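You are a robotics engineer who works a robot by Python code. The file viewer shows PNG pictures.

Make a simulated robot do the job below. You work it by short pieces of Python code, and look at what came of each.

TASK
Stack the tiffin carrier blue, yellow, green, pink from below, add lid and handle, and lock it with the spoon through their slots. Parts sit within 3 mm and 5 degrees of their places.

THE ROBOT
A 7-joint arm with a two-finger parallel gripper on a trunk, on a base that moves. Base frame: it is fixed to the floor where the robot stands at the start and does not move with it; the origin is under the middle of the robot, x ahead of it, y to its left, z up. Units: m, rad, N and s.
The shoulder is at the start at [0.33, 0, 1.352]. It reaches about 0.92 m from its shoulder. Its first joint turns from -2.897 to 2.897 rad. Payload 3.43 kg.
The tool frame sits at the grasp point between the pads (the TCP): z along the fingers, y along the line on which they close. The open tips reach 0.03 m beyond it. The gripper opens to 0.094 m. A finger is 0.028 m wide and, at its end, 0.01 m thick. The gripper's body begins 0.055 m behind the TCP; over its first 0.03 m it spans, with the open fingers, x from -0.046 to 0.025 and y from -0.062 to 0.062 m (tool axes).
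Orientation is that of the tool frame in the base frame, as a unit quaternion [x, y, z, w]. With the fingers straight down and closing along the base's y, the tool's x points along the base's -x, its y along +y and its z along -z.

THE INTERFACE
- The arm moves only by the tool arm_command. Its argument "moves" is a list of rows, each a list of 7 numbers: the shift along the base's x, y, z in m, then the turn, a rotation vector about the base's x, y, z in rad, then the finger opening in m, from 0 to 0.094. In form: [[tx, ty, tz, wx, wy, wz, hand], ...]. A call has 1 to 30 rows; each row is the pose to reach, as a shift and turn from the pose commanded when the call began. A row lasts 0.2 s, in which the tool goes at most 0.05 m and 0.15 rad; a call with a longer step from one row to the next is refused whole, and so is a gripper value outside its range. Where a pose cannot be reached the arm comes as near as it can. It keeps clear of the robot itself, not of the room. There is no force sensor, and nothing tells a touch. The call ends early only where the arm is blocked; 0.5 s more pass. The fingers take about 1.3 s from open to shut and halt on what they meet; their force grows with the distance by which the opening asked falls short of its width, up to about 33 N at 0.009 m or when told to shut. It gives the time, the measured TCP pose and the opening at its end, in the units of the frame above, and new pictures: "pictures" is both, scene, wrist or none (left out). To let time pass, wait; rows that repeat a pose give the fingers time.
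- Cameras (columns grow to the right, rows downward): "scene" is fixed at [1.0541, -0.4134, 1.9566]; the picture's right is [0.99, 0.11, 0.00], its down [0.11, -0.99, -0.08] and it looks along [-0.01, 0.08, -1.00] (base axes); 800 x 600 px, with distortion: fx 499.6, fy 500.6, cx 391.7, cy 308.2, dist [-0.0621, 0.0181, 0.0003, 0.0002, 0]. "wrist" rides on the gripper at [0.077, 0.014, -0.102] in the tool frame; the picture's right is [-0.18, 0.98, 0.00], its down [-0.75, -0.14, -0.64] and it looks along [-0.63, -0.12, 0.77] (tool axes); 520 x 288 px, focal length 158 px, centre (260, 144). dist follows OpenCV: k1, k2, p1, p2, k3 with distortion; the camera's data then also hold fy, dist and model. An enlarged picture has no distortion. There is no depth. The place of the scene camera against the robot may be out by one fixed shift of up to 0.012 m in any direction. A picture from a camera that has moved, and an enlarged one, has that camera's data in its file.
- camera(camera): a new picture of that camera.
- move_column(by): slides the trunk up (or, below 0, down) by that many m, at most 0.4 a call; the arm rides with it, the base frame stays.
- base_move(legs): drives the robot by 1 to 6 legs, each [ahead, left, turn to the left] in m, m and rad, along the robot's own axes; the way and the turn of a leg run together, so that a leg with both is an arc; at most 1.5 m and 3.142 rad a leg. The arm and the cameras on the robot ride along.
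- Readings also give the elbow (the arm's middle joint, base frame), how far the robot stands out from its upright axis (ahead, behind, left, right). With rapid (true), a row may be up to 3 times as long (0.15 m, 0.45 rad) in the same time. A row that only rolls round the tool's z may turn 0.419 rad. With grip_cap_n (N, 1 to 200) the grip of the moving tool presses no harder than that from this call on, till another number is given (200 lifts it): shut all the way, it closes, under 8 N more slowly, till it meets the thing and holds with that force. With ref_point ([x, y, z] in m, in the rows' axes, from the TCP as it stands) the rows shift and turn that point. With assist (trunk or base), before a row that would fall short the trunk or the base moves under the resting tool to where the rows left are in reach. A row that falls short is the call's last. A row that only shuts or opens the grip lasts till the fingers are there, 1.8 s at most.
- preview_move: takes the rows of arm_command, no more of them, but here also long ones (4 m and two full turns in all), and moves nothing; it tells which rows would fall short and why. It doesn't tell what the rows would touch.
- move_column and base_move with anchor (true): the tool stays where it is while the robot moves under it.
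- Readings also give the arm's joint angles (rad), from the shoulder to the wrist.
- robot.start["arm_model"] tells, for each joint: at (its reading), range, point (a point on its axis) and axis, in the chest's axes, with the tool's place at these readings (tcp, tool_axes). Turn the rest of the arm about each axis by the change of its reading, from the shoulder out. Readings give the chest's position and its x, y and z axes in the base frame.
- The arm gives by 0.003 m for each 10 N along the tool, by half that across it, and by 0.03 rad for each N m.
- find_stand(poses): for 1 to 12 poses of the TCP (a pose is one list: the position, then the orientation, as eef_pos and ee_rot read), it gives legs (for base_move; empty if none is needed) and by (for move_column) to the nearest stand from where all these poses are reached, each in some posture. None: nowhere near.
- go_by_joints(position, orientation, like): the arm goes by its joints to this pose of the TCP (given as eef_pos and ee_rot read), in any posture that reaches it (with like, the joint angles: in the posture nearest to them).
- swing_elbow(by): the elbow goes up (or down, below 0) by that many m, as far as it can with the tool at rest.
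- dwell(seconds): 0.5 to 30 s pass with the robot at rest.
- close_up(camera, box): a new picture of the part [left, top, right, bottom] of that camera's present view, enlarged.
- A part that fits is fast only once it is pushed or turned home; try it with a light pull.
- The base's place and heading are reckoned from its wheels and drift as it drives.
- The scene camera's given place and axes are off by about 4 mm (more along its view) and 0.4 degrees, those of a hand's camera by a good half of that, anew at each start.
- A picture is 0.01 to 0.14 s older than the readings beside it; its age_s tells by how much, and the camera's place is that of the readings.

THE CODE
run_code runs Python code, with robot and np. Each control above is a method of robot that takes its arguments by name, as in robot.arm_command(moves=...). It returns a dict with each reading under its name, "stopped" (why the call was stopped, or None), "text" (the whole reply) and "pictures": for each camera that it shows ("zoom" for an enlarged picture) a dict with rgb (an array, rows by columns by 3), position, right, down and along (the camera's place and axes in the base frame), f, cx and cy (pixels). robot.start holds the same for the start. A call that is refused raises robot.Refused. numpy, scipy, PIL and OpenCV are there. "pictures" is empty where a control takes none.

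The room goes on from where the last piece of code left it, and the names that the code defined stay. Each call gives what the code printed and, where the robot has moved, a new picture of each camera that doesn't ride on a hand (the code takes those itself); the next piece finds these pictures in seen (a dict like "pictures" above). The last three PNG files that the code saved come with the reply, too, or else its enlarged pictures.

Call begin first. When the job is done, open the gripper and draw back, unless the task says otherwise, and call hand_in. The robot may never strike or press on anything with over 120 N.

Request:
begin()

```text
The code runs in /workdir/runs/start0.
clock: 0.0
eef_pos: [0.5005, -0.3724, 1.1181]
ee_rot: [0.0, 1.0, 0.0, 0.0]
width: 0.0938
joint angles: [2.142, 1.271, -1.491, 2.325, 1.401, -1.833, 0.15]
elbow: [0.1676, -0.3174, 1.2455]
trunk travel left (down, up): [-0.547, 0.063]
robot x, y, heading: [-0.0008, -0.0035, 0.004]
stands out: [0.549, 0.45, 0.29, 0.434]
chest position: [0.3312, -0.0003, 1.3526]
chest axes: [[1.0, 0.0, -0.0001], [0.0, 1.0, 0.0001], [0.0001, -0.0001, 1.0]]
at 0 s; pictures: scene
```

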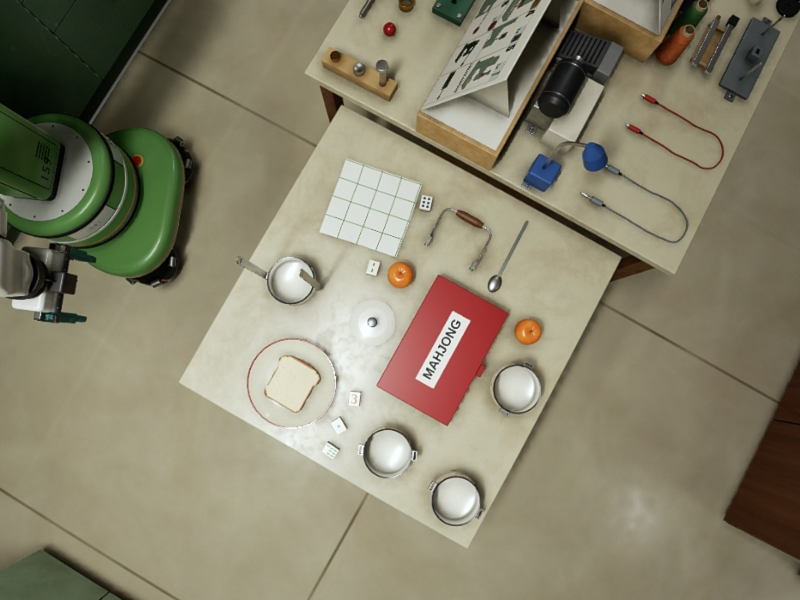

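```python
import json
from PIL import Image
print({k:v for k,v in robot.start.items() if k not in ('pictures',)})
p=robot.start['pictures']['scene']
print({k:v for k,v in p.items() if k!='rgb'})
def zoom(box,name,cam='scene'):
    r=robot.close_up(camera=cam,box=box)
    z=r['pictures']['zoom']
    Image.fromarray(z['rgb']).save(name)
    return z
z1=zoom([220,220,350,330],'z1.png')
z2=zoom([410,190,550,310],'z2.png')
z3=zoom([340,340,560,540],'z3.png')
print({k:v for k,v in z1.items() if k!='rgb'}, z1['rgb'].shape)
```

```text
{'stopped': None, 'text': 'clock: 0.0\neef_pos: [0.5005, -0.3724, 1.1181]\nee_rot: [0.0, 1.0, 0.0, 0.0]\nwidth: 0.0938\njoint angles: [2.142, 1.271, -1.491, 2.325, 1.401, -1.833, 0.15]\nelbow: [0.1676, -0.3174, 1.2455]\ntrunk travel left (down, up): [-0.547, 0.063]\nrobot x, y, heading: [-0.0008, -0.0035, 0.004]\nstands out: [0.549, 0.45, 0.29, 0.434]\nchest position: [0.3312, -0.0003, 1.3526]\nchest axes: [[1.0, 0.0, -0.0001], [0.0, 1.0, 0.0001], [0.0001, -0.0001, 1.0]]', 'clock': 0.0, 'eef_pos': [0.5005, -0.3724, 1.1181], 'ee_rot': [0.0, 1.0, 0.0, 0.0], 'width': 0.0938, 'joint angles': [2.142, 1.271, -1.491, 2.325, 1.401, -1.833, 0.15], 'elbow': [0.1676, -0.3174, 1.2455], 'trunk travel left (down, up)': [-0.547, 0.063], 'robot x, y, heading': [-0.0008, -0.0035, 0.004], 'stands out': [0.549, 0.45, 0.29, 0.434], 'chest position': [0.3312, -0.0003, 1.3526], 'chest axes': [[1.0, 0.0, -0.0001], [0.0, 1.0, 0.0001], [0.0001, -0.0001, 1.0]], 'arm_model': {'at': [2.141, 1.27095, -1.49069, 2.32513, 1.40167, -1.8319, 0.1501], 'range': [[-2.86234, 2.86234], [-1.15192, 2.16421], [-2.56563, 2.56563], [0.03491, 2.56563], [-2.86234, 2.86234], [-2.00713, 2.00713], [-3.00197, 3.00197]], 'point': [[-0.0001, 0.0001, 0.1002], [-0.0001, 0.0001, 0.0002], [-0.0575, -0.0894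, -0.0326], [-0.1604, -0.3192, -0.1065], [-0.0527, -0.3403, -0.0854], [0.1706, -0.372, -0.0277], [0.1706, -0.372, -0.0977]], 'axis': [[0.0001, -0.0001, -1.0], [-0.8418, 0.5398, -0.0001], [-0.5157, -0.8043, -0.2953], [-0.2263, -0.2046, 0.9523], [0.9553, 0.1442, 0.258], [0.1493, -0.9888, -0.0002], [-0.0002, 0.0002, -1.0]], 'slides': [False, False, False, False, False, False, False], 'tcp': [0.1706, -0.3719, -0.2327], 'tool_axes': [[-1.0, 0.0002, 0.0002], [0.0002, 1.0, 0.0002], [-0.0002, 0.0002, -1.0]]}}
{'position': array([ 1.0541, -0.4134,  1.9566]), 'right': array([0.9939, 0.1102, 0.    ]), 'down': array([ 0.1099, -0.9907, -0.0799]), 'along': array([-0.0088,  0.0794, -0.9968]), 'f': 499.6, 'cx': 391.7, 'cy': 308.2, 'fy': 500.6, 'dist': array([-0.0621,  0.0181,  0.0003,  0.0002,  0.    ]), 'model': 'radial', 'age_s': 0.027}
{'position': array([ 1.0541, -0.4134,  1.9566]), 'right': array([0.9939, 0.1102, 0.    ]), 'down': array([ 0.1099, -0.9907, -0.0799]), 'along': array([-0.0088,  0.0794, -0.9968]), 'f': 2712.2, 'cx': 983.7, 'cy': 482.5, 'age_s': 0.027} (602, 800, 3)
at 0 s; pictures: z1.png, z2.png, z3.png
```

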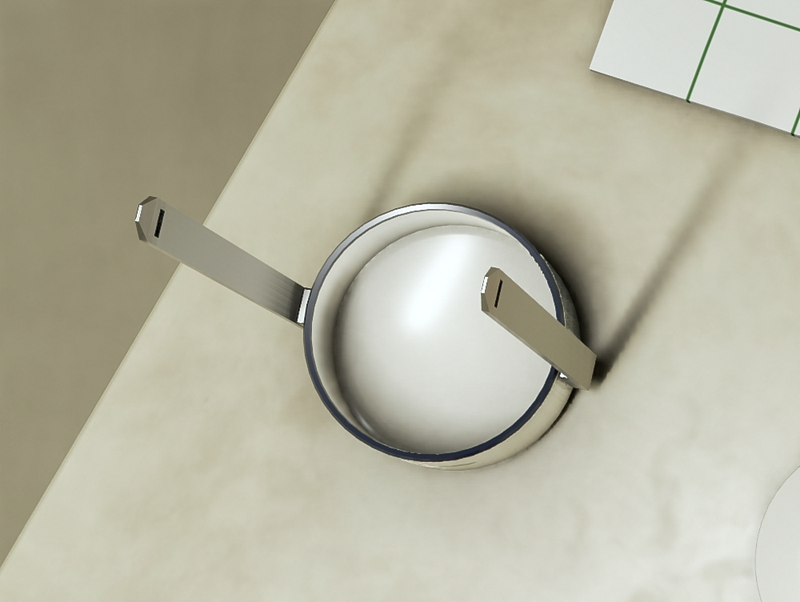

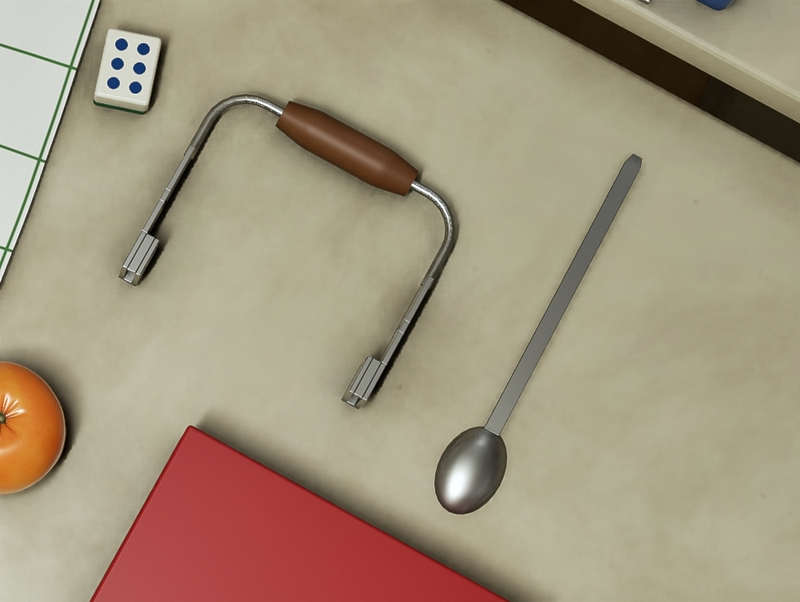

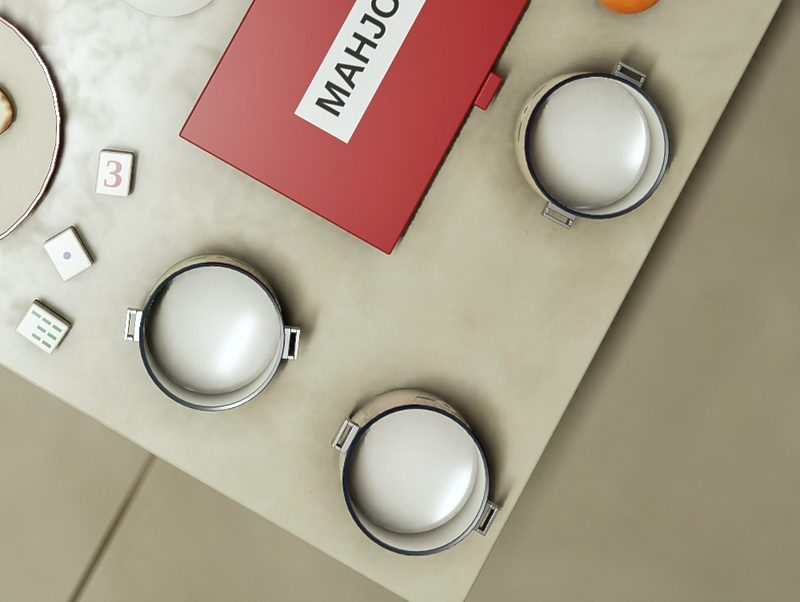

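```python
za=zoom([350,415,430,490],'z1.png')
zb=zoom([418,460,498,535],'z2.png')
zc=zoom([478,350,558,425],'z3.png')
```

```text
at 0 s; pictures: z1.png, z2.png, z3.png
```

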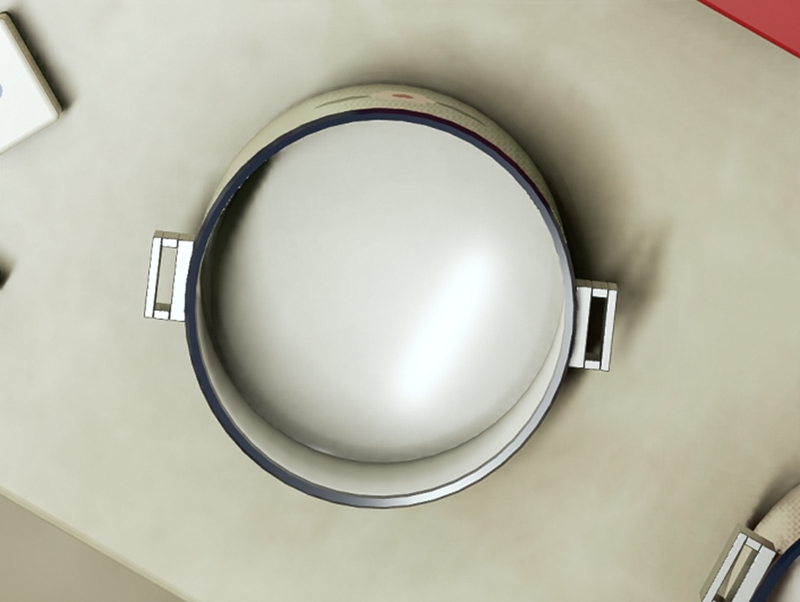

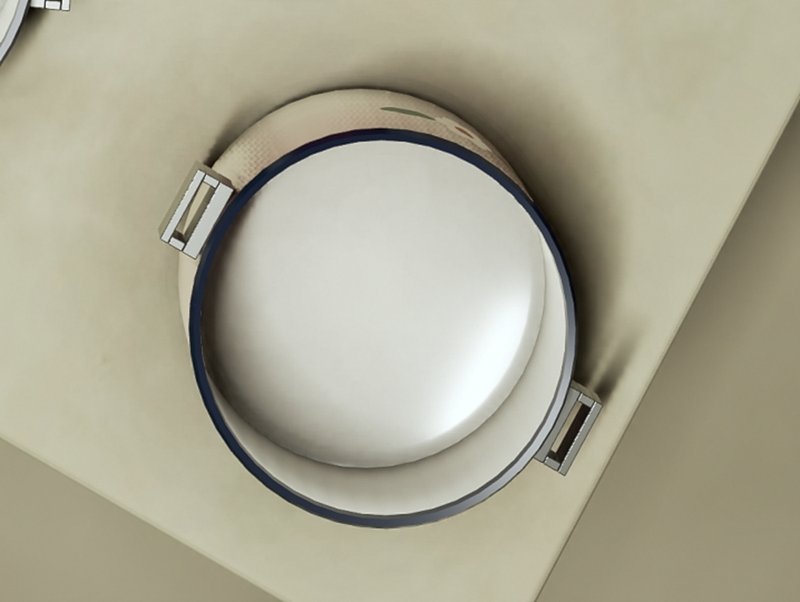

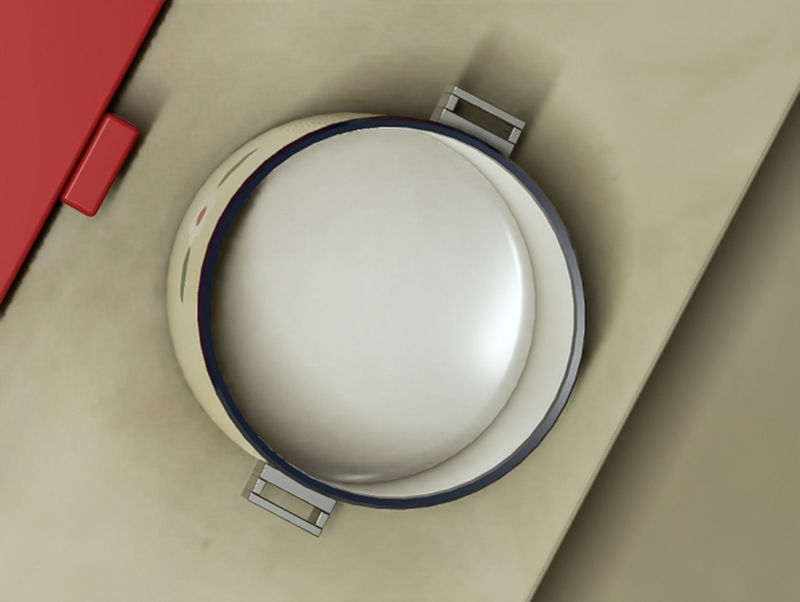

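```python
zl=zoom([340,290,415,355],'z1.png')
zh=zoom([415,198,505,278],'z2.png')
zs=zoom([460,212,560,300],'z3.png')
```

```text
at 0 s; pictures: z1.png, z2.png, z3.png
```

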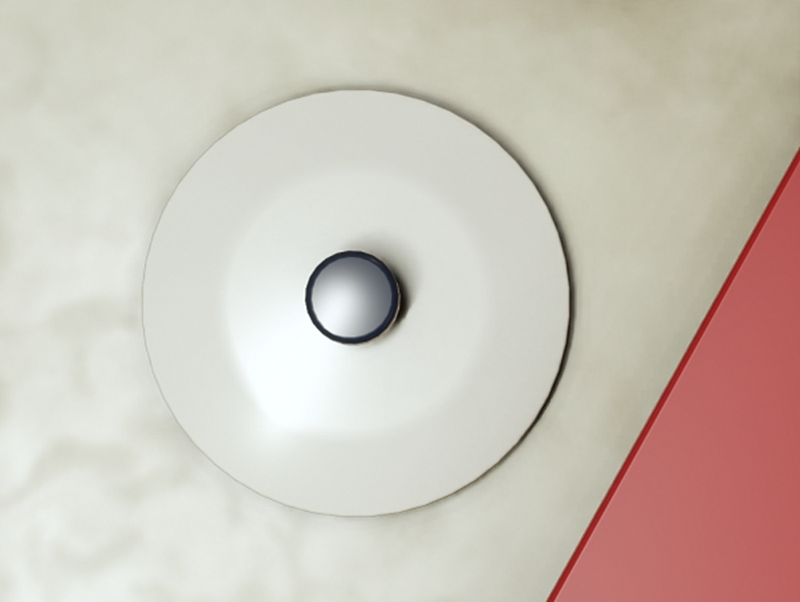

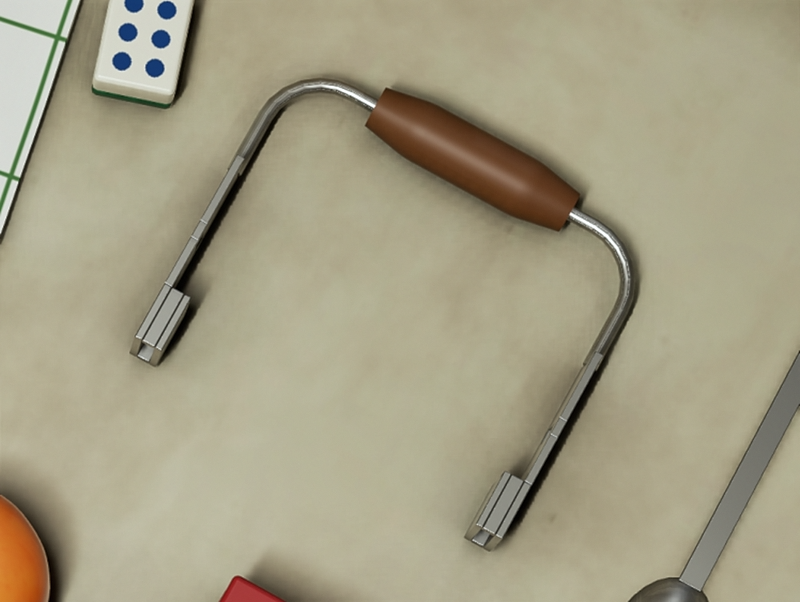

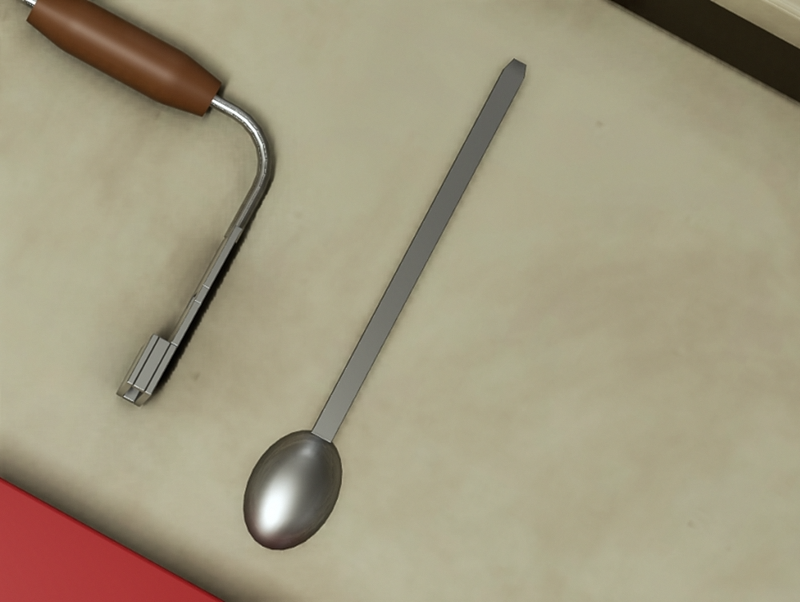

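```python
import time, cv2
from scipy.spatial.transform import Rotation as Rot
np.set_printoptions(precision=4,suppress=True)
def ray(p,u,v):
    f=p['f']; fy=p.get('fy',f)
    if 'dist' in p and p['dist'] is not None and np.any(p['dist']):
        K=np.array([[f,0,p['cx']],[0,fy,p['cy']],[0,0,1]])
        x,y=cv2.undistortPoints(np.array([[[u,v]]],float),K,np.array(p['dist'],float))[0,0]
    else:
        x=(u-p['cx'])/f; y=(v-p['cy'])/fy
    d=x*np.array(p['right'])+y*np.array(p['down'])+np.array(p['along'])
    return np.array(p['position'],float),d/np.linalg.norm(d)
def onz(p,u,v,z):
    o,d=ray(p,u,v); return o+d*(z-o[2])/d[2]
def proj(p,X):
    X=np.atleast_2d(X)-p['position']
    z=X@p['along']; x=X@p['right']/z; y=X@p['down']/z
    if 'dist' in p and p['dist'] is not None and np.any(p['dist']):
        k1,k2,p1,p2,k3=p['dist']; r2=x*x+y*y; s=1+k1*r2+k2*r2**2+k3*r2**3
        x,y=x*s+2*p1*x*y+p2*(r2+2*x*x), y*s+p1*(r2+2*y*y)+2*p2*x*y
    return np.stack([p['cx']+p['f']*x,p['cy']+p.get('fy',p['f'])*y],1)
def tri(obs):
    A=np.zeros((3,3));b=np.zeros(3);L=[]
    for p,u,v in obs:
        o,d=ray(p,u,v);M=np.eye(3)-np.outer(d,d);A+=M;b+=M@o;L.append((o,M))
    X=np.linalg.solve(A,b)
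    return X,[round(float(np.linalg.norm(M@(X-o))),4) for o,M in L]
S0=robot.start['pictures']['scene']
for n,(u,v) in dict(c1=(180,381),c2=(468,547),c3=(621,257),c4=(343,105),base=(290,280),A=(388,452),B=(456,498),C=(517,389),lid=(372,322),handle=(469,218),spoon=(510,255)).items():
    print(n,onz(S0,u,v,0.75))
r=robot.camera(camera='wrist')
w=r['pictures']['wrist']; print({k:v for k,v in w.items() if k!='rgb'})
Image.fromarray(w['rgb']).resize((1040,576),Image.LANCZOS).save('z1.png')
zr=zoom([0,60,300,360],'z2.png')
```

```text
c1 [ 0.5528 -0.5494  0.75  ]
c2 [ 1.2852 -0.8597  0.75  ]
c3 [ 1.5936 -0.1285  0.75  ]
c4 [0.864  0.1813 0.75  ]
base [ 0.7891 -0.2761  0.75  ]
A [ 1.0724 -0.6587  0.75  ]
B [ 1.2448 -0.7486  0.75  ]
C [ 1.3643 -0.4774  0.75  ]
lid [ 0.9998 -0.3557  0.75  ]
handle [ 1.2084 -0.0748  0.75  ]
spoon [ 1.3175 -0.1554  0.75  ]
{'position': array([ 0.4229, -0.3589,  1.2221]), 'right': array([ 0.1855,  0.9827, -0.0005]), 'down': array([ 0.7544, -0.1422,  0.6409]), 'along': array([ 0.6296, -0.1193, -0.7677]), 'f': 157.8, 'cx': 260.0, 'cy': 144.0, 'age_s': 0.039}
at 0 s; pictures: z1.png, z2.png
```

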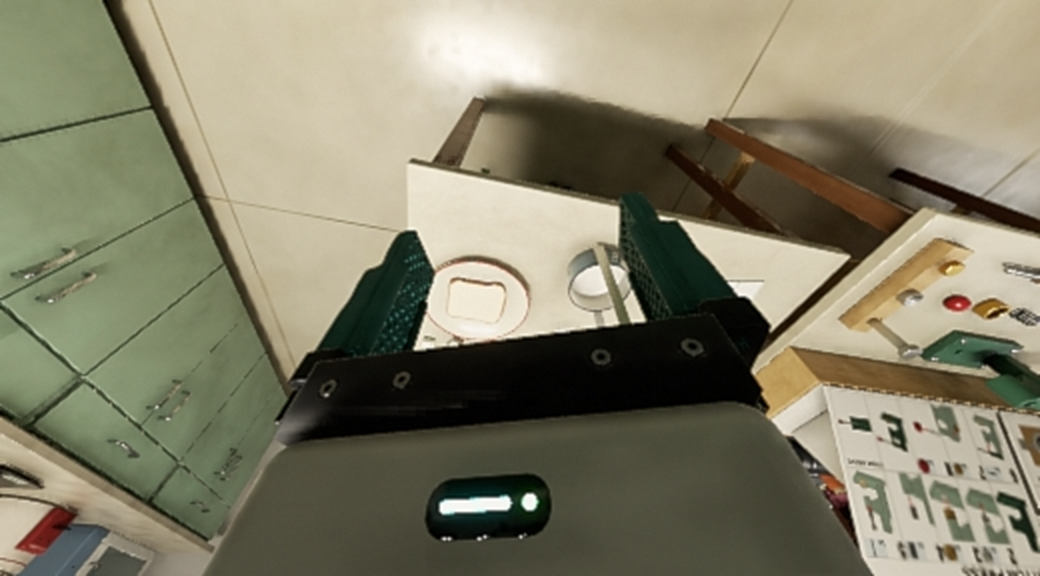

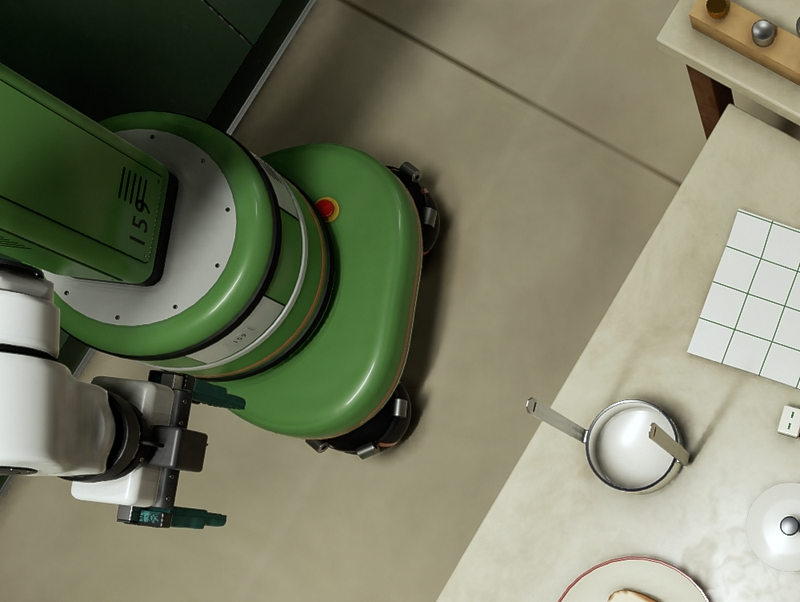

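```python
print(tri([(S0,180,381),(w,408/2,163/2)]))
print(tri([(S0,343,105),(w,850/2,257/2)]))
zw=zoom([180,50,440,194],'z1.png','wrist')
print({k:v for k,v in zw.items() if k!='rgb'},zw['rgb'].shape)
zw2=zoom([270,105,350,175],'z2.png','wrist')
print({k:v for k,v in zw2.items() if k!='rgb'},zw2['rgb'].shape)
```

```text
(array([ 0.5483, -0.5517,  0.7405]), [0.0014, 0.0014])
(array([0.863 , 0.1864, 0.7339]), [0.0028, 0.0028])
{'position': array([ 0.4229, -0.3589,  1.2221]), 'right': array([ 0.1855,  0.9827, -0.0005]), 'down': array([ 0.7544, -0.1422,  0.6409]), 'along': array([ 0.6296, -0.1193, -0.7677]), 'f': 315.6, 'cx': 160.0, 'cy': 188.0, 'age_s': 0.039} (288, 520, 3)
{'position': array([ 0.4229, -0.3589,  1.2221]), 'right': array([ 0.1855,  0.9827, -0.0005]), 'down': array([ 0.7544, -0.1422,  0.6409]), 'along': array([ 0.6296, -0.1193, -0.7677]), 'f': 649.3, 'cx': 54.3, 'cy': 160.5, 'age_s': 0.039} (288, 520, 3)
at 0 s; pictures: z1.png, z2.png
```

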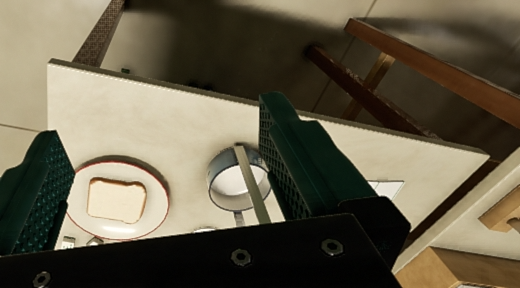

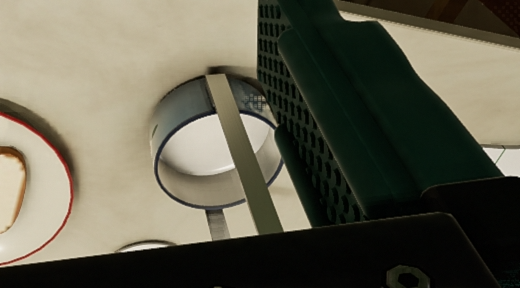

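```python
C1=np.array([0.548,-0.552]); TH=np.radians(-23.0)
E1=np.array([np.cos(TH),np.sin(TH)]);E2=np.array([-np.sin(TH),np.cos(TH)])
def tf(X): return np.array([(X[:2]-C1)@E1,(X[:2]-C1)@E2])
for u,v in [(130,0),(200,200),(290,380),(478,98),(672,148),(712,122)]:
    X=onz(w,u/2,v/2,0);print('wrist floor',u,v,X,tf(X))
for u,v in [(168,0),(135,55),(92,125),(185,200)]:
    X=onz(S0,u,v,0);print('scene floor',u,v,X,tf(X))
for z in (0.9,):
  for u,v in [(45,550),(130,598)]:
    X=onz(S0,u,v,z);print('scene',z,u,v,X,tf(X))
print('robot',tf(np.zeros(2)))
zw=zoom([200,30,400,130],'z1.png','wrist')
zw=zoom([230,70,310,110],'z2.png','wrist')
```

```text
wrist floor 130 0 [ 0.1625 -1.4472  0.    ] [-0.0051 -0.9746]
wrist floor 200 200 [ 0.7216 -1.7492  0.    ] [ 0.6275 -1.0342]
wrist floor 290 380 [ 1.9267 -2.205   0.    ] [ 1.915  -0.9829]
wrist floor 478 98 [ 0.5826 -0.5332  0.    ] [0.0245 0.0309]
wrist floor 672 148 [0.8692 0.1255 0.    ] [0.031  0.7491]
wrist floor 712 122 [0.8051 0.253  0.    ] [-0.0778  0.8415]
scene floor 168 0 [-0.06    0.9491  0.    ] [-1.1462  1.1442]
scene floor 135 55 [-0.1592  0.6875  0.    ] [-1.1353  0.8647]
scene floor 92 125 [-0.2892  0.3649  0.    ] [-1.1289  0.5169]
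scene floor 185 200 [0.1557 0.0866 0.    ] [-0.6107  0.4346]
scene 0.9 45 550 [ 0.3712 -0.9196  0.9   ] [-0.0191 -0.4075]
scene 0.9 130 598 [ 0.5672 -0.9929  0.9   ] [ 0.19   -0.3984]
robot [-0.7201  0.294 ]
at 0 s; pictures: z1.png, z2.png
```

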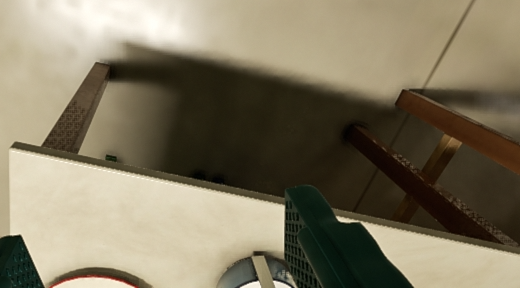

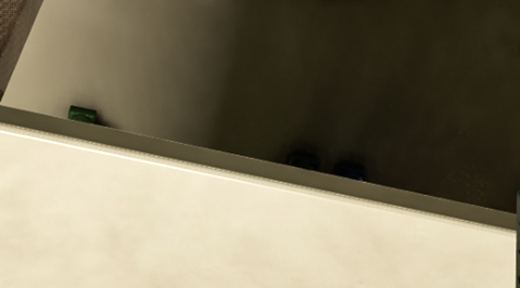

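```python
class St: pass
st=St()
def sync(r):
    st.p=np.array(r['eef_pos']); st.R=Rot.from_quat(r['ee_rot']); st.last=r
sync(robot.start); st.w=0.094
def rd(r=None):
    r=r or st.last
    return np.array(r['eef_pos']),Rot.from_quat(r['ee_rot'])
def rows_to(p,R,w,v,wv):
    dp=p-st.p; dr=(R*st.R.inv()).as_rotvec()
    n=max(1,int(np.ceil(max(np.linalg.norm(dp)/v,np.linalg.norm(dr)/wv))))
    return dp,dr,n
def goto(p=None,R=None,w=None,v=0.03,wv=0.12,hold=0,quiet=False,**kw):
    p=st.p.copy() if p is None else np.array(p,float); R=st.R if R is None else R
    if w is not None: st.w=w
    dp,dr,n=rows_to(p,R,w,v,wv)
    p0=st.p.copy();R0=st.R
    fr=list(np.arange(1,n+1)/n)+[1.0]*hold
    done=0.0
    while fr:
        ch,fr=fr[:30],fr[30:]
        rows=[[*map(float,dp*(f-done)),*map(float,dr*(f-done)),float(st.w)] for f in ch]
        r=robot.arm_command(moves=rows,**kw); st.last=r
        done=ch[-1]
        st.p=p0+dp*done; st.R=Rot.from_rotvec(dr*done)*R0
        if r['stopped']:
            print('STOPPED',r['text']); sync(r); return r
    pm,Rm=rd(r)
    if not quiet: print('at',pm,'err',pm-st.p,'rot err',(Rm*st.R.inv()).as_rotvec(),'w',r['width'])
    return r
def down(yaw):
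    # fingers down; yaw = heading (deg) in which the wrist camera looks (tool -x)
    return Rot.from_euler('z',yaw,degrees=True)*Rot.from_quat([0,1,0,0])
def wpic(name=None,s=2):
    p=robot.camera(camera='wrist')['pictures']['wrist']
    if name: Image.fromarray(p['rgb']).resize((520*s,288*s),Image.LANCZOS).save(name)
    return p
r=goto(R=down(-80)); print(r['text'])
w1=wpic('z1.png')
r=goto(R=down(-140)); print(r['joint angles'])
w2=wpic('z2.png')
```

```text
at [ 0.5    -0.3726  1.118 ] err [-0.0005 -0.0002 -0.0001] rot err [ 0.      0.     -0.0032] w 0.0938
clock: 2.9
eef_pos: [0.5, -0.3726, 1.118]
ee_rot: [0.644, 0.765, 0.0, 0.0]
width: 0.0938
joint angles: [2.15, 1.391, -1.557, 2.327, 1.45, -1.705, 1.566]
elbow: [0.1608, -0.3267, 1.2846]
joints allow a turn about the tool's z of: [1.396, -4.538]
trunk travel left (down, up): [-0.547, 0.063]
robot x, y, heading: [-0.0008, -0.0035, 0.004]
stands out: [0.564, 0.45, 0.29, 0.42]
chest position: [0.3297, -0.001, 1.3497]
chest axes: [[1.0, 0.0, -0.0001], [0.0, 1.0, 0.0001], [0.0001, -0.0001, 1.0]]
at [ 0.5022 -0.3725  1.1193] err [ 0.0017 -0.0001  0.0012] rot err [ 0.0031  0.0032 -0.004 ] w 0.0938
[2.147, 1.396, -1.566, 2.323, 1.449, -1.695, 2.615]
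at 5 s; pictures: scene, z1.png, z2.png
```

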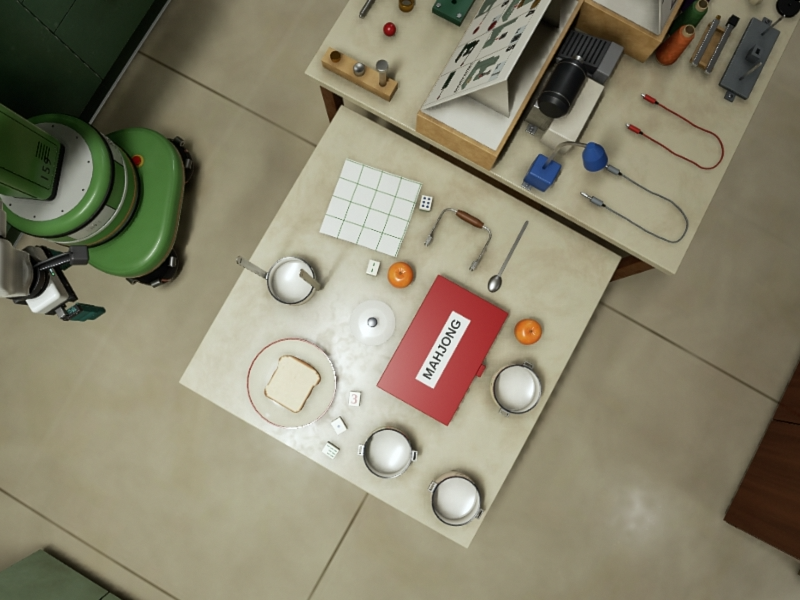

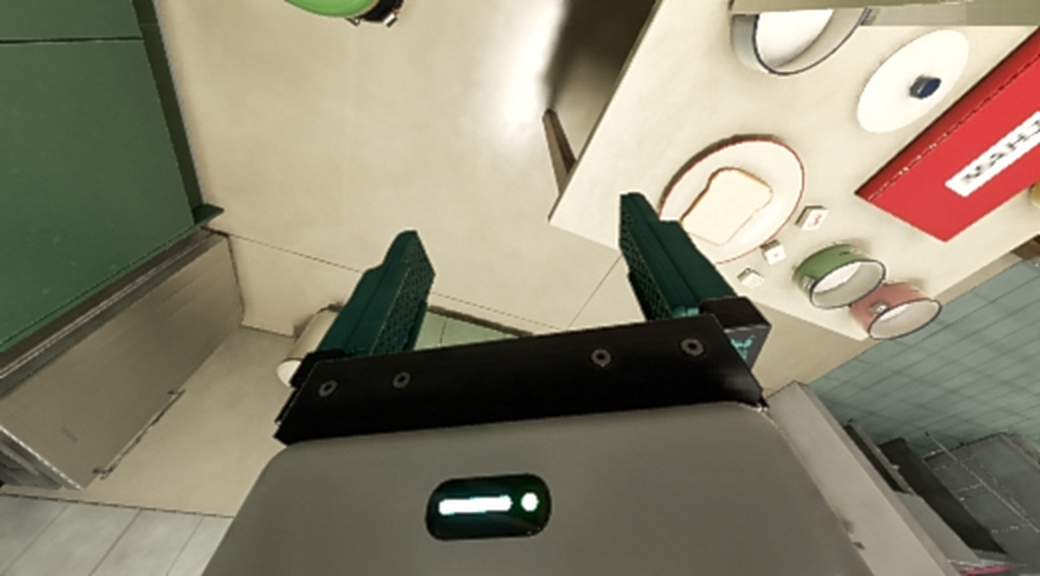

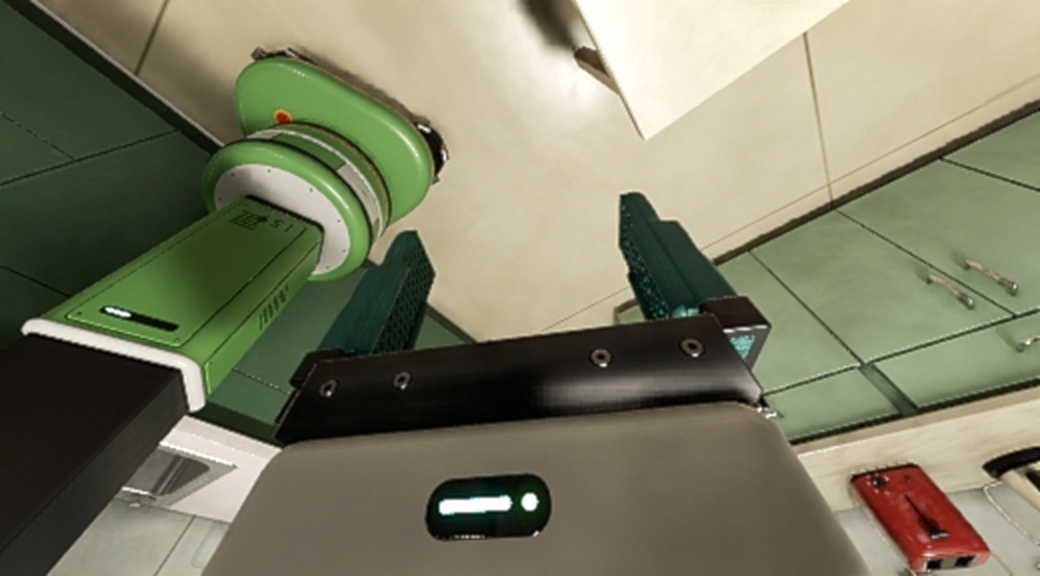

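```python
for u,v in [(702,262),(835,200),(1038,100),(478,342),(225,145),(50,0)]:
    X=onz(w2,u/2,v/2,0);print('floor',u,v,X,tf(X))
for z in (0.86,0.9):
  for u,v in [(795,447),(1038,392),(185,418),(278,452)]:
    X=onz(w2,u/2,v/2,z);print('counter',z,u,v,X,tf(X))
for u,v in [(160,0),(205,205),(222,210),(228,235),(243,325),(440,305),(533,335)]:
    X=onz(w1,u/2,v/2,0);print('floor1',u,v,X,tf(X))
X,e=tri([(w2,1010/2,288/2),(w,18/2,277/2)]);print(X,e,tf(X))
X,e=tri([(w2,590/2,52/2),(w,478/2,98/2),(w1,548/2,112/2)]);print(X,e,tf(X))
X,e=tri([(w2,645/2,138/2),(w,408/2,163/2),(w1,551/2,222/2),(S0,180,381)]);print(X,e,tf(X))
```

```text
floor 702 262 [ 0.2338 -1.4966  0.    ] [ 0.0799 -0.9923]
floor 835 200 [ 0.7117 -1.7174  0.    ] [ 0.6061 -1.0088]
floor 1038 100 [ 1.2409 -1.9372  0.    ] [ 1.179  -1.0043]
floor 478 342 [-0.8106 -0.8158  0.    ] [-1.1475 -0.7737]
floor 225 145 [-0.2617  0.4503  0.    ] [-1.137   0.6063]
floor 50 0 [-0.0486  0.8771  0.    ] [-1.1075  1.0824]
counter 0.86 795 447 [ 0.1866 -1.3529  0.86  ] [-0.0197 -0.8784]
counter 0.86 1038 392 [ 0.5808 -1.533   0.86  ] [ 0.4135 -0.8902]
counter 0.86 185 418 [-0.4177  0.0003  0.86  ] [-1.1047  0.1311]
counter 0.86 278 452 [-0.5122 -0.1978  0.86  ] [-1.1144 -0.0882]
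counter 0.9 795 447 [ 0.2288 -1.2405  0.9   ] [-0.0248 -0.7584]
counter 0.9 1038 392 [ 0.5794 -1.4007  0.9   ] [ 0.3605 -0.769 ]
counter 0.9 185 418 [-0.3087 -0.0368  0.9   ] [-0.9899  0.1395]
counter 0.9 278 452 [-0.3928 -0.213   0.9   ] [-0.9985 -0.0556]
floor1 160 0 [-0.528  -0.2294  0.    ] [-1.1165 -0.1235]
floor1 205 205 [-0.8087 -0.8523  0.    ] [-1.1315 -0.8065]
floor1 222 210 [-0.7522 -0.8753  0.    ] [-1.0705 -0.8056]
floor1 228 235 [-0.7996 -0.9942  0.    ] [-1.0677 -0.9336]
floor1 243 325 [-1.0649 -1.5665  0.    ] [-1.0883 -1.5641]
floor1 440 305 [ 0.0634 -1.4277  0.    ] [-0.1039 -0.9954]
floor1 533 335 [ 0.5578 -1.67    0.    ] [ 0.4459 -1.0253]
[ 0.8352 -2.6025  0.1665] [0.0, 0.0] [ 1.0655 -1.7753]
[ 0.6164 -0.5794 -0.2444] [0.0168, 0.0114, 0.0062] [0.0737 0.0015]
[ 0.5478 -0.551   0.7401] [0.0028, 0.0021, 0.0015, 0.001] [-0.0006  0.0009]
at 5 s; pictures: none, as the robot has not moved
```

```python
r=goto(R=down(0))
def ft(e1,e2): return C1+e1*E1+e2*E2
def drive_to(e1,e2,hd=None):
    x,y,h=st.last['robot x, y, heading']
    d=ft(e1,e2)-np.array([x,y])
    legs=[]
    if np.linalg.norm(d)>0.005:
        legs.append([float(d[0]*np.cos(h)+d[1]*np.sin(h)),float(-d[0]*np.sin(h)+d[1]*np.cos(h)),0.0])
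    if hd is not None: legs.append([0.0,0.0,float(TH+np.radians(hd)-h)])
    r=robot.base_move(legs=legs); sync(r)
    print(r['stopped'],r['robot x, y, heading'],tf(np.array(r['robot x, y, heading'])),r['eef_pos'],r['stands out'])
    return r
r=drive_to(-0.50,0.15)
r=drive_to(-0.48,-0.33,90)
print(r['text'])
w3=wpic('z1.png')
```

```text
at [ 0.5018 -0.3719  1.1177] err [ 0.0013  0.0005 -0.0004] rot err [0.    0.    0.006] w 0.0938
None [0.1493, -0.2181, -0.005] [-0.4975  0.1516] [0.6485, -0.5909, 1.1187] [0.549, 0.45, 0.324, 0.434]
None [-0.0249, -0.6531, 1.177] [-0.4879 -0.3169] [0.5122, -0.3312, 1.1181] [0.549, 0.45, 0.342, 0.434]
clock: 18.4
eef_pos: [0.5122, -0.3312, 1.1181]
ee_rot: [-0.557, 0.831, -0.002, 0.0]
width: 0.0938
joint angles: [2.149, 1.497, -1.62, 2.328, 1.482, -1.588, 0.182]
elbow: [0.3433, -0.6297, 1.322]
trunk travel left (down, up): [-0.546, 0.064]
robot x, y, heading: [-0.0249, -0.6531, 1.177]
stands out: [0.549, 0.45, 0.342, 0.434]
chest position: [0.102, -0.3485, 1.3505]
chest axes: [[0.3811, 0.9245, -0.0001], [-0.9245, 0.3811, 0.0001], [0.0001, 0.0001, 1.0]]
at 18 s; pictures: scene, z1.png
```

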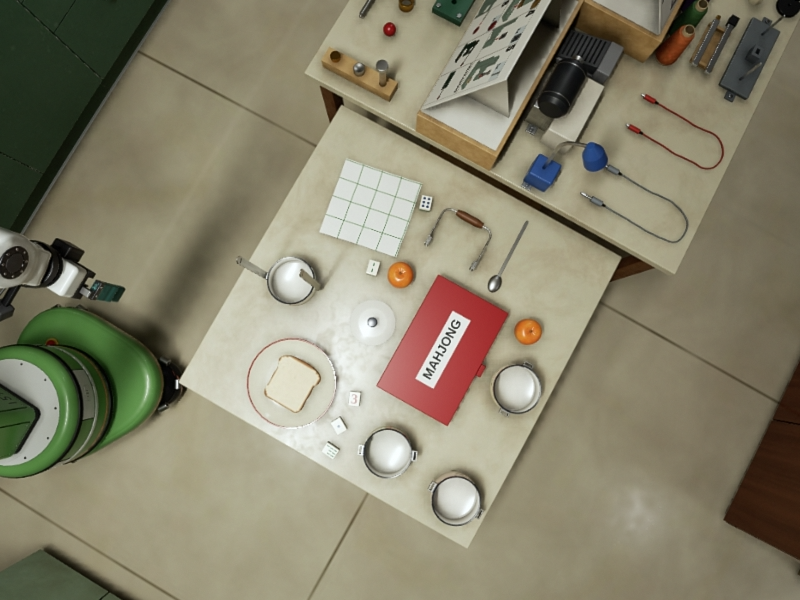

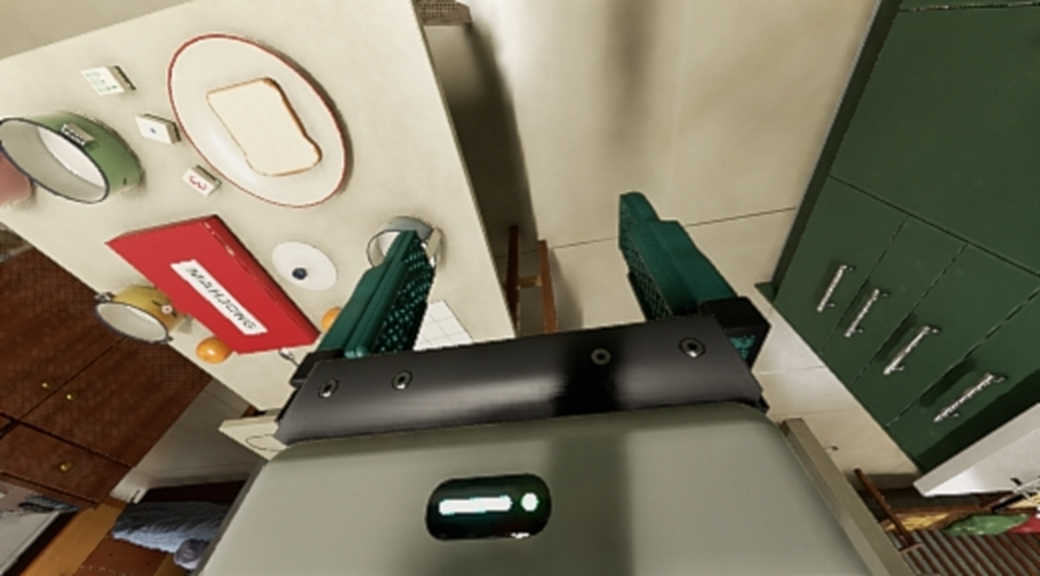

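```python
for u,v in [(413,2),(513,335),(170,2),(2,58)]:
    X=onz(w3,u/2,v/2,0.74);print('edge',u,v,tf(X))
S=seen['scene']
for u,v,z in [(186,388,0.1),(183,366,0.1),(163,375,0.28),(100,320,0.28)]:
    print(tf(onz(S,u,v,z)))
r=drive_to(-0.45,-0.39)
r=drive_to(-0.1,-0.39)
w4=wpic('z1.png')
```

```text
edge 413 2 [-0.0171  0.0711]
edge 513 335 [-0.0244  0.6393]
edge 170 2 [0.2544 0.0237]
edge 2 58 [0.5053 0.0321]
[-0.1834 -0.1795]
[-0.2351 -0.1153]
[-0.2169 -0.1326]
[-0.5065 -0.0826]
None [-0.0158, -0.734, 1.182] [-0.4479 -0.3878] [0.5188, -0.4124, 1.1176] [0.549, 0.45, 0.346, 0.434]
None [0.308, -0.8755, 1.181] [-0.0945 -0.3916] [0.8411, -0.5517, 1.119] [0.549, 0.45, 0.343, 0.433]
at 23 s; pictures: scene, z1.png
```

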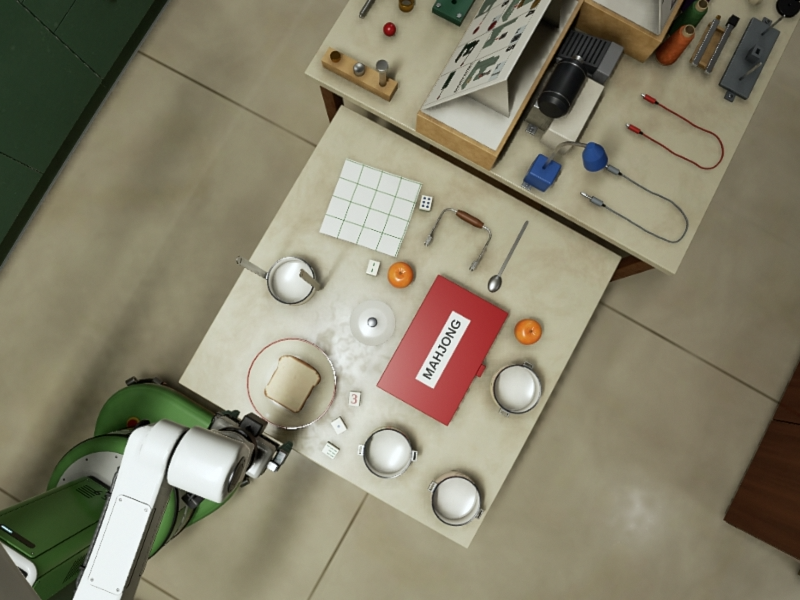

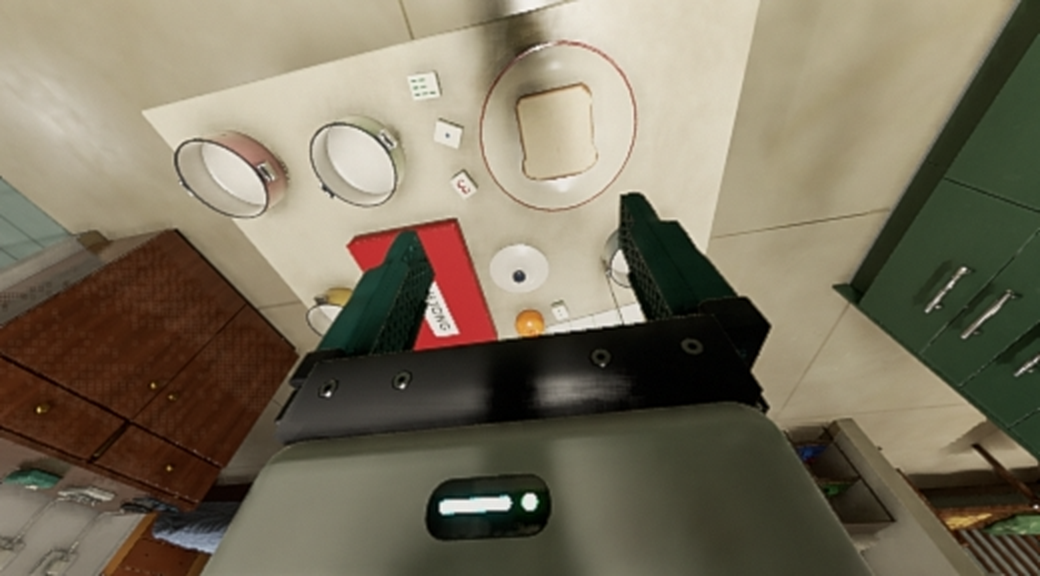

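```python
for u,v in [(143,110),(410,40),(580,2),(758,2),(708,250)]:
    X=onz(w4,u/2,v/2,0.74);print('edge',u,v,tf(X))
r=drive_to(0.30,-0.38)
print(r['text'])
w5=wpic('z1.png')
uv=proj(S0,np.array(r['eef_pos'])+[0,0,0.1])[0];print(uv)
z=zoom([uv[0]-100,uv[1]-75,uv[0]+100,min(600,uv[1]+75)],'z2.png')
```

```text
edge 143 110 [0.7728 0.0355]
edge 410 40 [0.3876 0.0278]
edge 580 2 [0.1852 0.0293]
edge 758 2 [-0.0125  0.0642]
edge 708 250 [-0.0241  0.4027]
None [0.6675, -1.0155, 1.178] [ 0.2911 -0.38  ] [1.201, -0.6937, 1.1177] [0.549, 0.45, 0.3, 0.434]
clock: 25.7
eef_pos: [1.201, -0.6937, 1.1177]
ee_rot: [-0.556, 0.831, -0.001, 0.0]
width: 0.0938
joint angles: [2.149, 1.497, -1.62, 2.328, 1.484, -1.588, 0.18]
elbow: [1.0332, -0.9928, 1.3216]
trunk travel left (down, up): [-0.546, 0.064]
robot x, y, heading: [0.6675, -1.0155, 1.178]
stands out: [0.549, 0.45, 0.3, 0.434]
chest position: [0.7913, -0.7103, 1.3514]
chest axes: [[0.3828, 0.9238, 0.0001], [-0.9238, 0.3828, -0.0001], [-0.0001, 0.0, 1.0]]
[471.1685 552.2496]
at 26 s; pictures: scene, z1.png, z2.png
```

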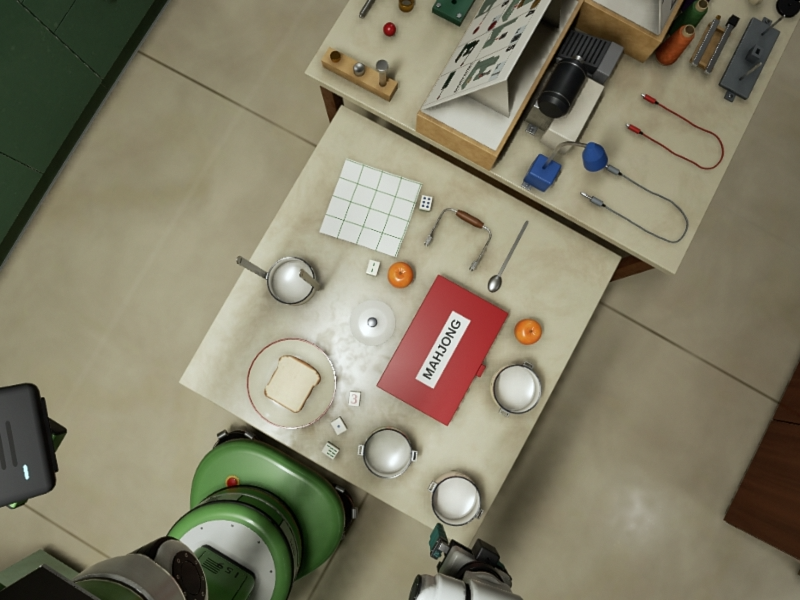

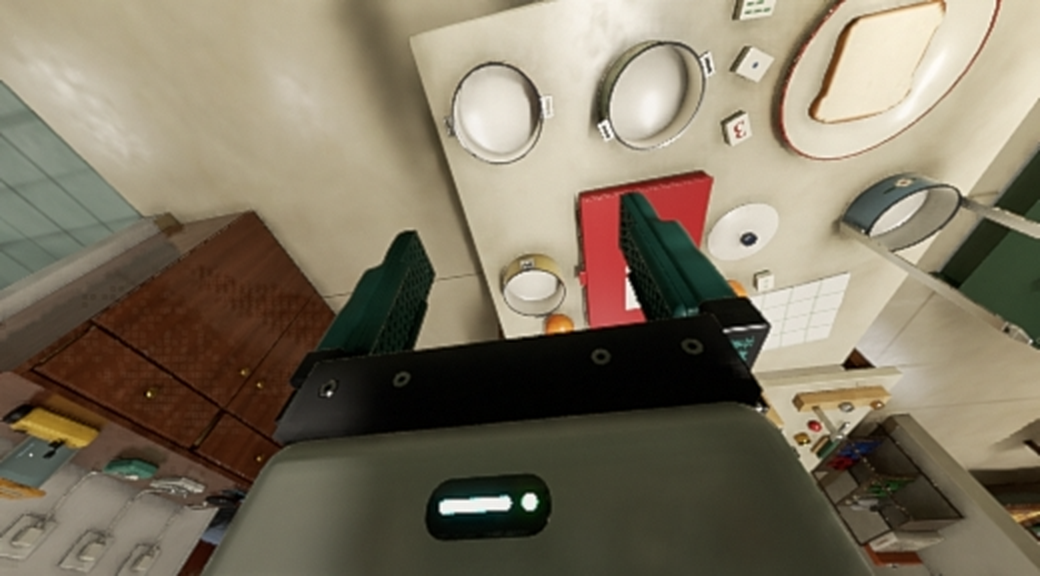

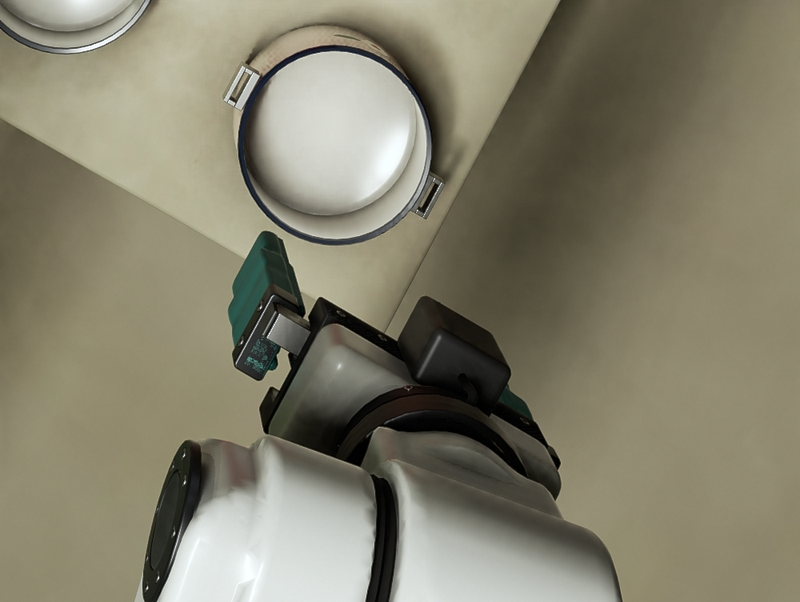

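```python
r=drive_to(0.30,-0.33)
def hires(cam='wrist',box=None,s=4):
    if cam=='wrist':
        W,H=520,288; box=box or [0,0,520,216]
        tw,th=W/s,H/s
    else:
        W,H=800,600; tw,th=W/s,H/s
    l,t,rr,b=box
    nx=int(np.ceil((rr-l)/(tw*0.97)-0.04)); ny=int(np.ceil((b-t)/(th*0.97)-0.04))
    xs=np.linspace(l,max(l,rr-tw),max(nx,1)); ys=np.linspace(t,max(t,b-th),max(ny,1))
    T=[]
    for y in ys:
        for x in xs:
            x=min(x,W-tw);y=min(y,H-th)
            T.append(robot.close_up(camera=cam,box=[float(x),float(y),float(x+tw),float(y+th)])['pictures']['zoom'])
    f=max(z['f'] for z in T)
    x0=min(-z['cx']/z['f'] for z in T);x1=max((z['rgb'].shape[1]-z['cx'])/z['f'] for z in T)
    y0=min(-z['cy']/z['f'] for z in T);y1=max((z['rgb'].shape[0]-z['cy'])/z['f'] for z in T)
    cx,cy=-x0*f,-y0*f; w_,h_=int((x1-x0)*f),int((y1-y0)*f)
    acc=np.zeros((h_,w_,3),np.float32);wt=np.zeros((h_,w_),np.float32)
    for z in T:
        k=f/z['f']
        # pixel (i) has coordinate i+0.5
        M=np.array([[k,0,cx+k*(0.5-z['cx'])-0.5],[0,k,cy+k*(0.5-z['cy'])-0.5]])
        hh,ww=z['rgb'].shape[:2]
        m=np.minimum.outer(np.minimum(np.arange(hh)+1,hh-np.arange(hh)),np.minimum(np.arange(ww)+1,ww-np.arange(ww))).astype(np.float32).clip(0,8)
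        mw=cv2.warpAffine(m,M,(w_,h_))
        acc+=cv2.warpAffine(z['rgb'].astype(np.float32),M,(w_,h_),flags=cv2.INTER_CUBIC,borderMode=cv2.BORDER_REPLICATE)*mw[...,None];wt+=mw
    img=(acc/np.maximum(wt,1e-3)[...,None]).clip(0,255).astype(np.uint8)
    p={k:np.array(T[0][k]) for k in('position','right','down','along')}
    p.update(rgb=img,f=f,cx=cx,cy=cy,cam=cam,tcp=rd()[0],R=rd()[1],cmdp=st.p.copy(),cmdR=st.R)
    return p
def save(p,name='z1.png',box=None,s=1):
    im=Image.fromarray(p['rgb'] if isinstance(p,dict) else p)
    if box: im=im.crop([int(b) for b in box])
    if s!=1: im=im.resize((int(im.width*s),int(im.height*s)),Image.LANCZOS)
    im.save(name)
def T3(e1,e2,z): return np.array([*ft(e1,e2),z])
r=goto(T3(0.53,0.28,1.02),down(67))
print(r['text'])
t0=time.time();h=hires(s=3);print(time.time()-t0,h['rgb'].shape,h['f'],h['cx'],h['cy'])
save(h)
```

```text
None [0.6925, -0.9729, 1.182] [ 0.2975 -0.331 ] [1.23, -0.6517, 1.1185] [0.549, 0.45, 0.303, 0.434]
at [ 1.1443 -0.5004  1.0179] err [-0.001   0.0009 -0.0021] rot err [-0.0078 -0.0027 -0.0017] w 0.0938
clock: 28.8
eef_pos: [1.1443, -0.5004, 1.0179]
ee_rot: [-0.551, 0.834, -0.004, -0.001]
width: 0.0938
joint angles: [1.796, 1.29, -1.878, 2.391, 1.157, -1.583, 0.648]
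elbow: [1.1258, -0.8436, 1.2382]
joints allow a turn about the tool's z of: [2.443, -3.84]
trunk travel left (down, up): [-0.546, 0.064]
robot x, y, heading: [0.6923, -0.9733, 1.182]
stands out: [0.659, 0.45, 0.303, 0.434]
chest position: [0.8188, -0.668, 1.3509]
chest axes: [[0.383, 0.9237, 0.0], [-0.9237, 0.383, 0.0001], [0.0001, 0.0, 1.0]]
7.37529182434082 (647, 1560, 3) 473.5 780.0 432.0
at 29 s; pictures: scene, z1.png
```

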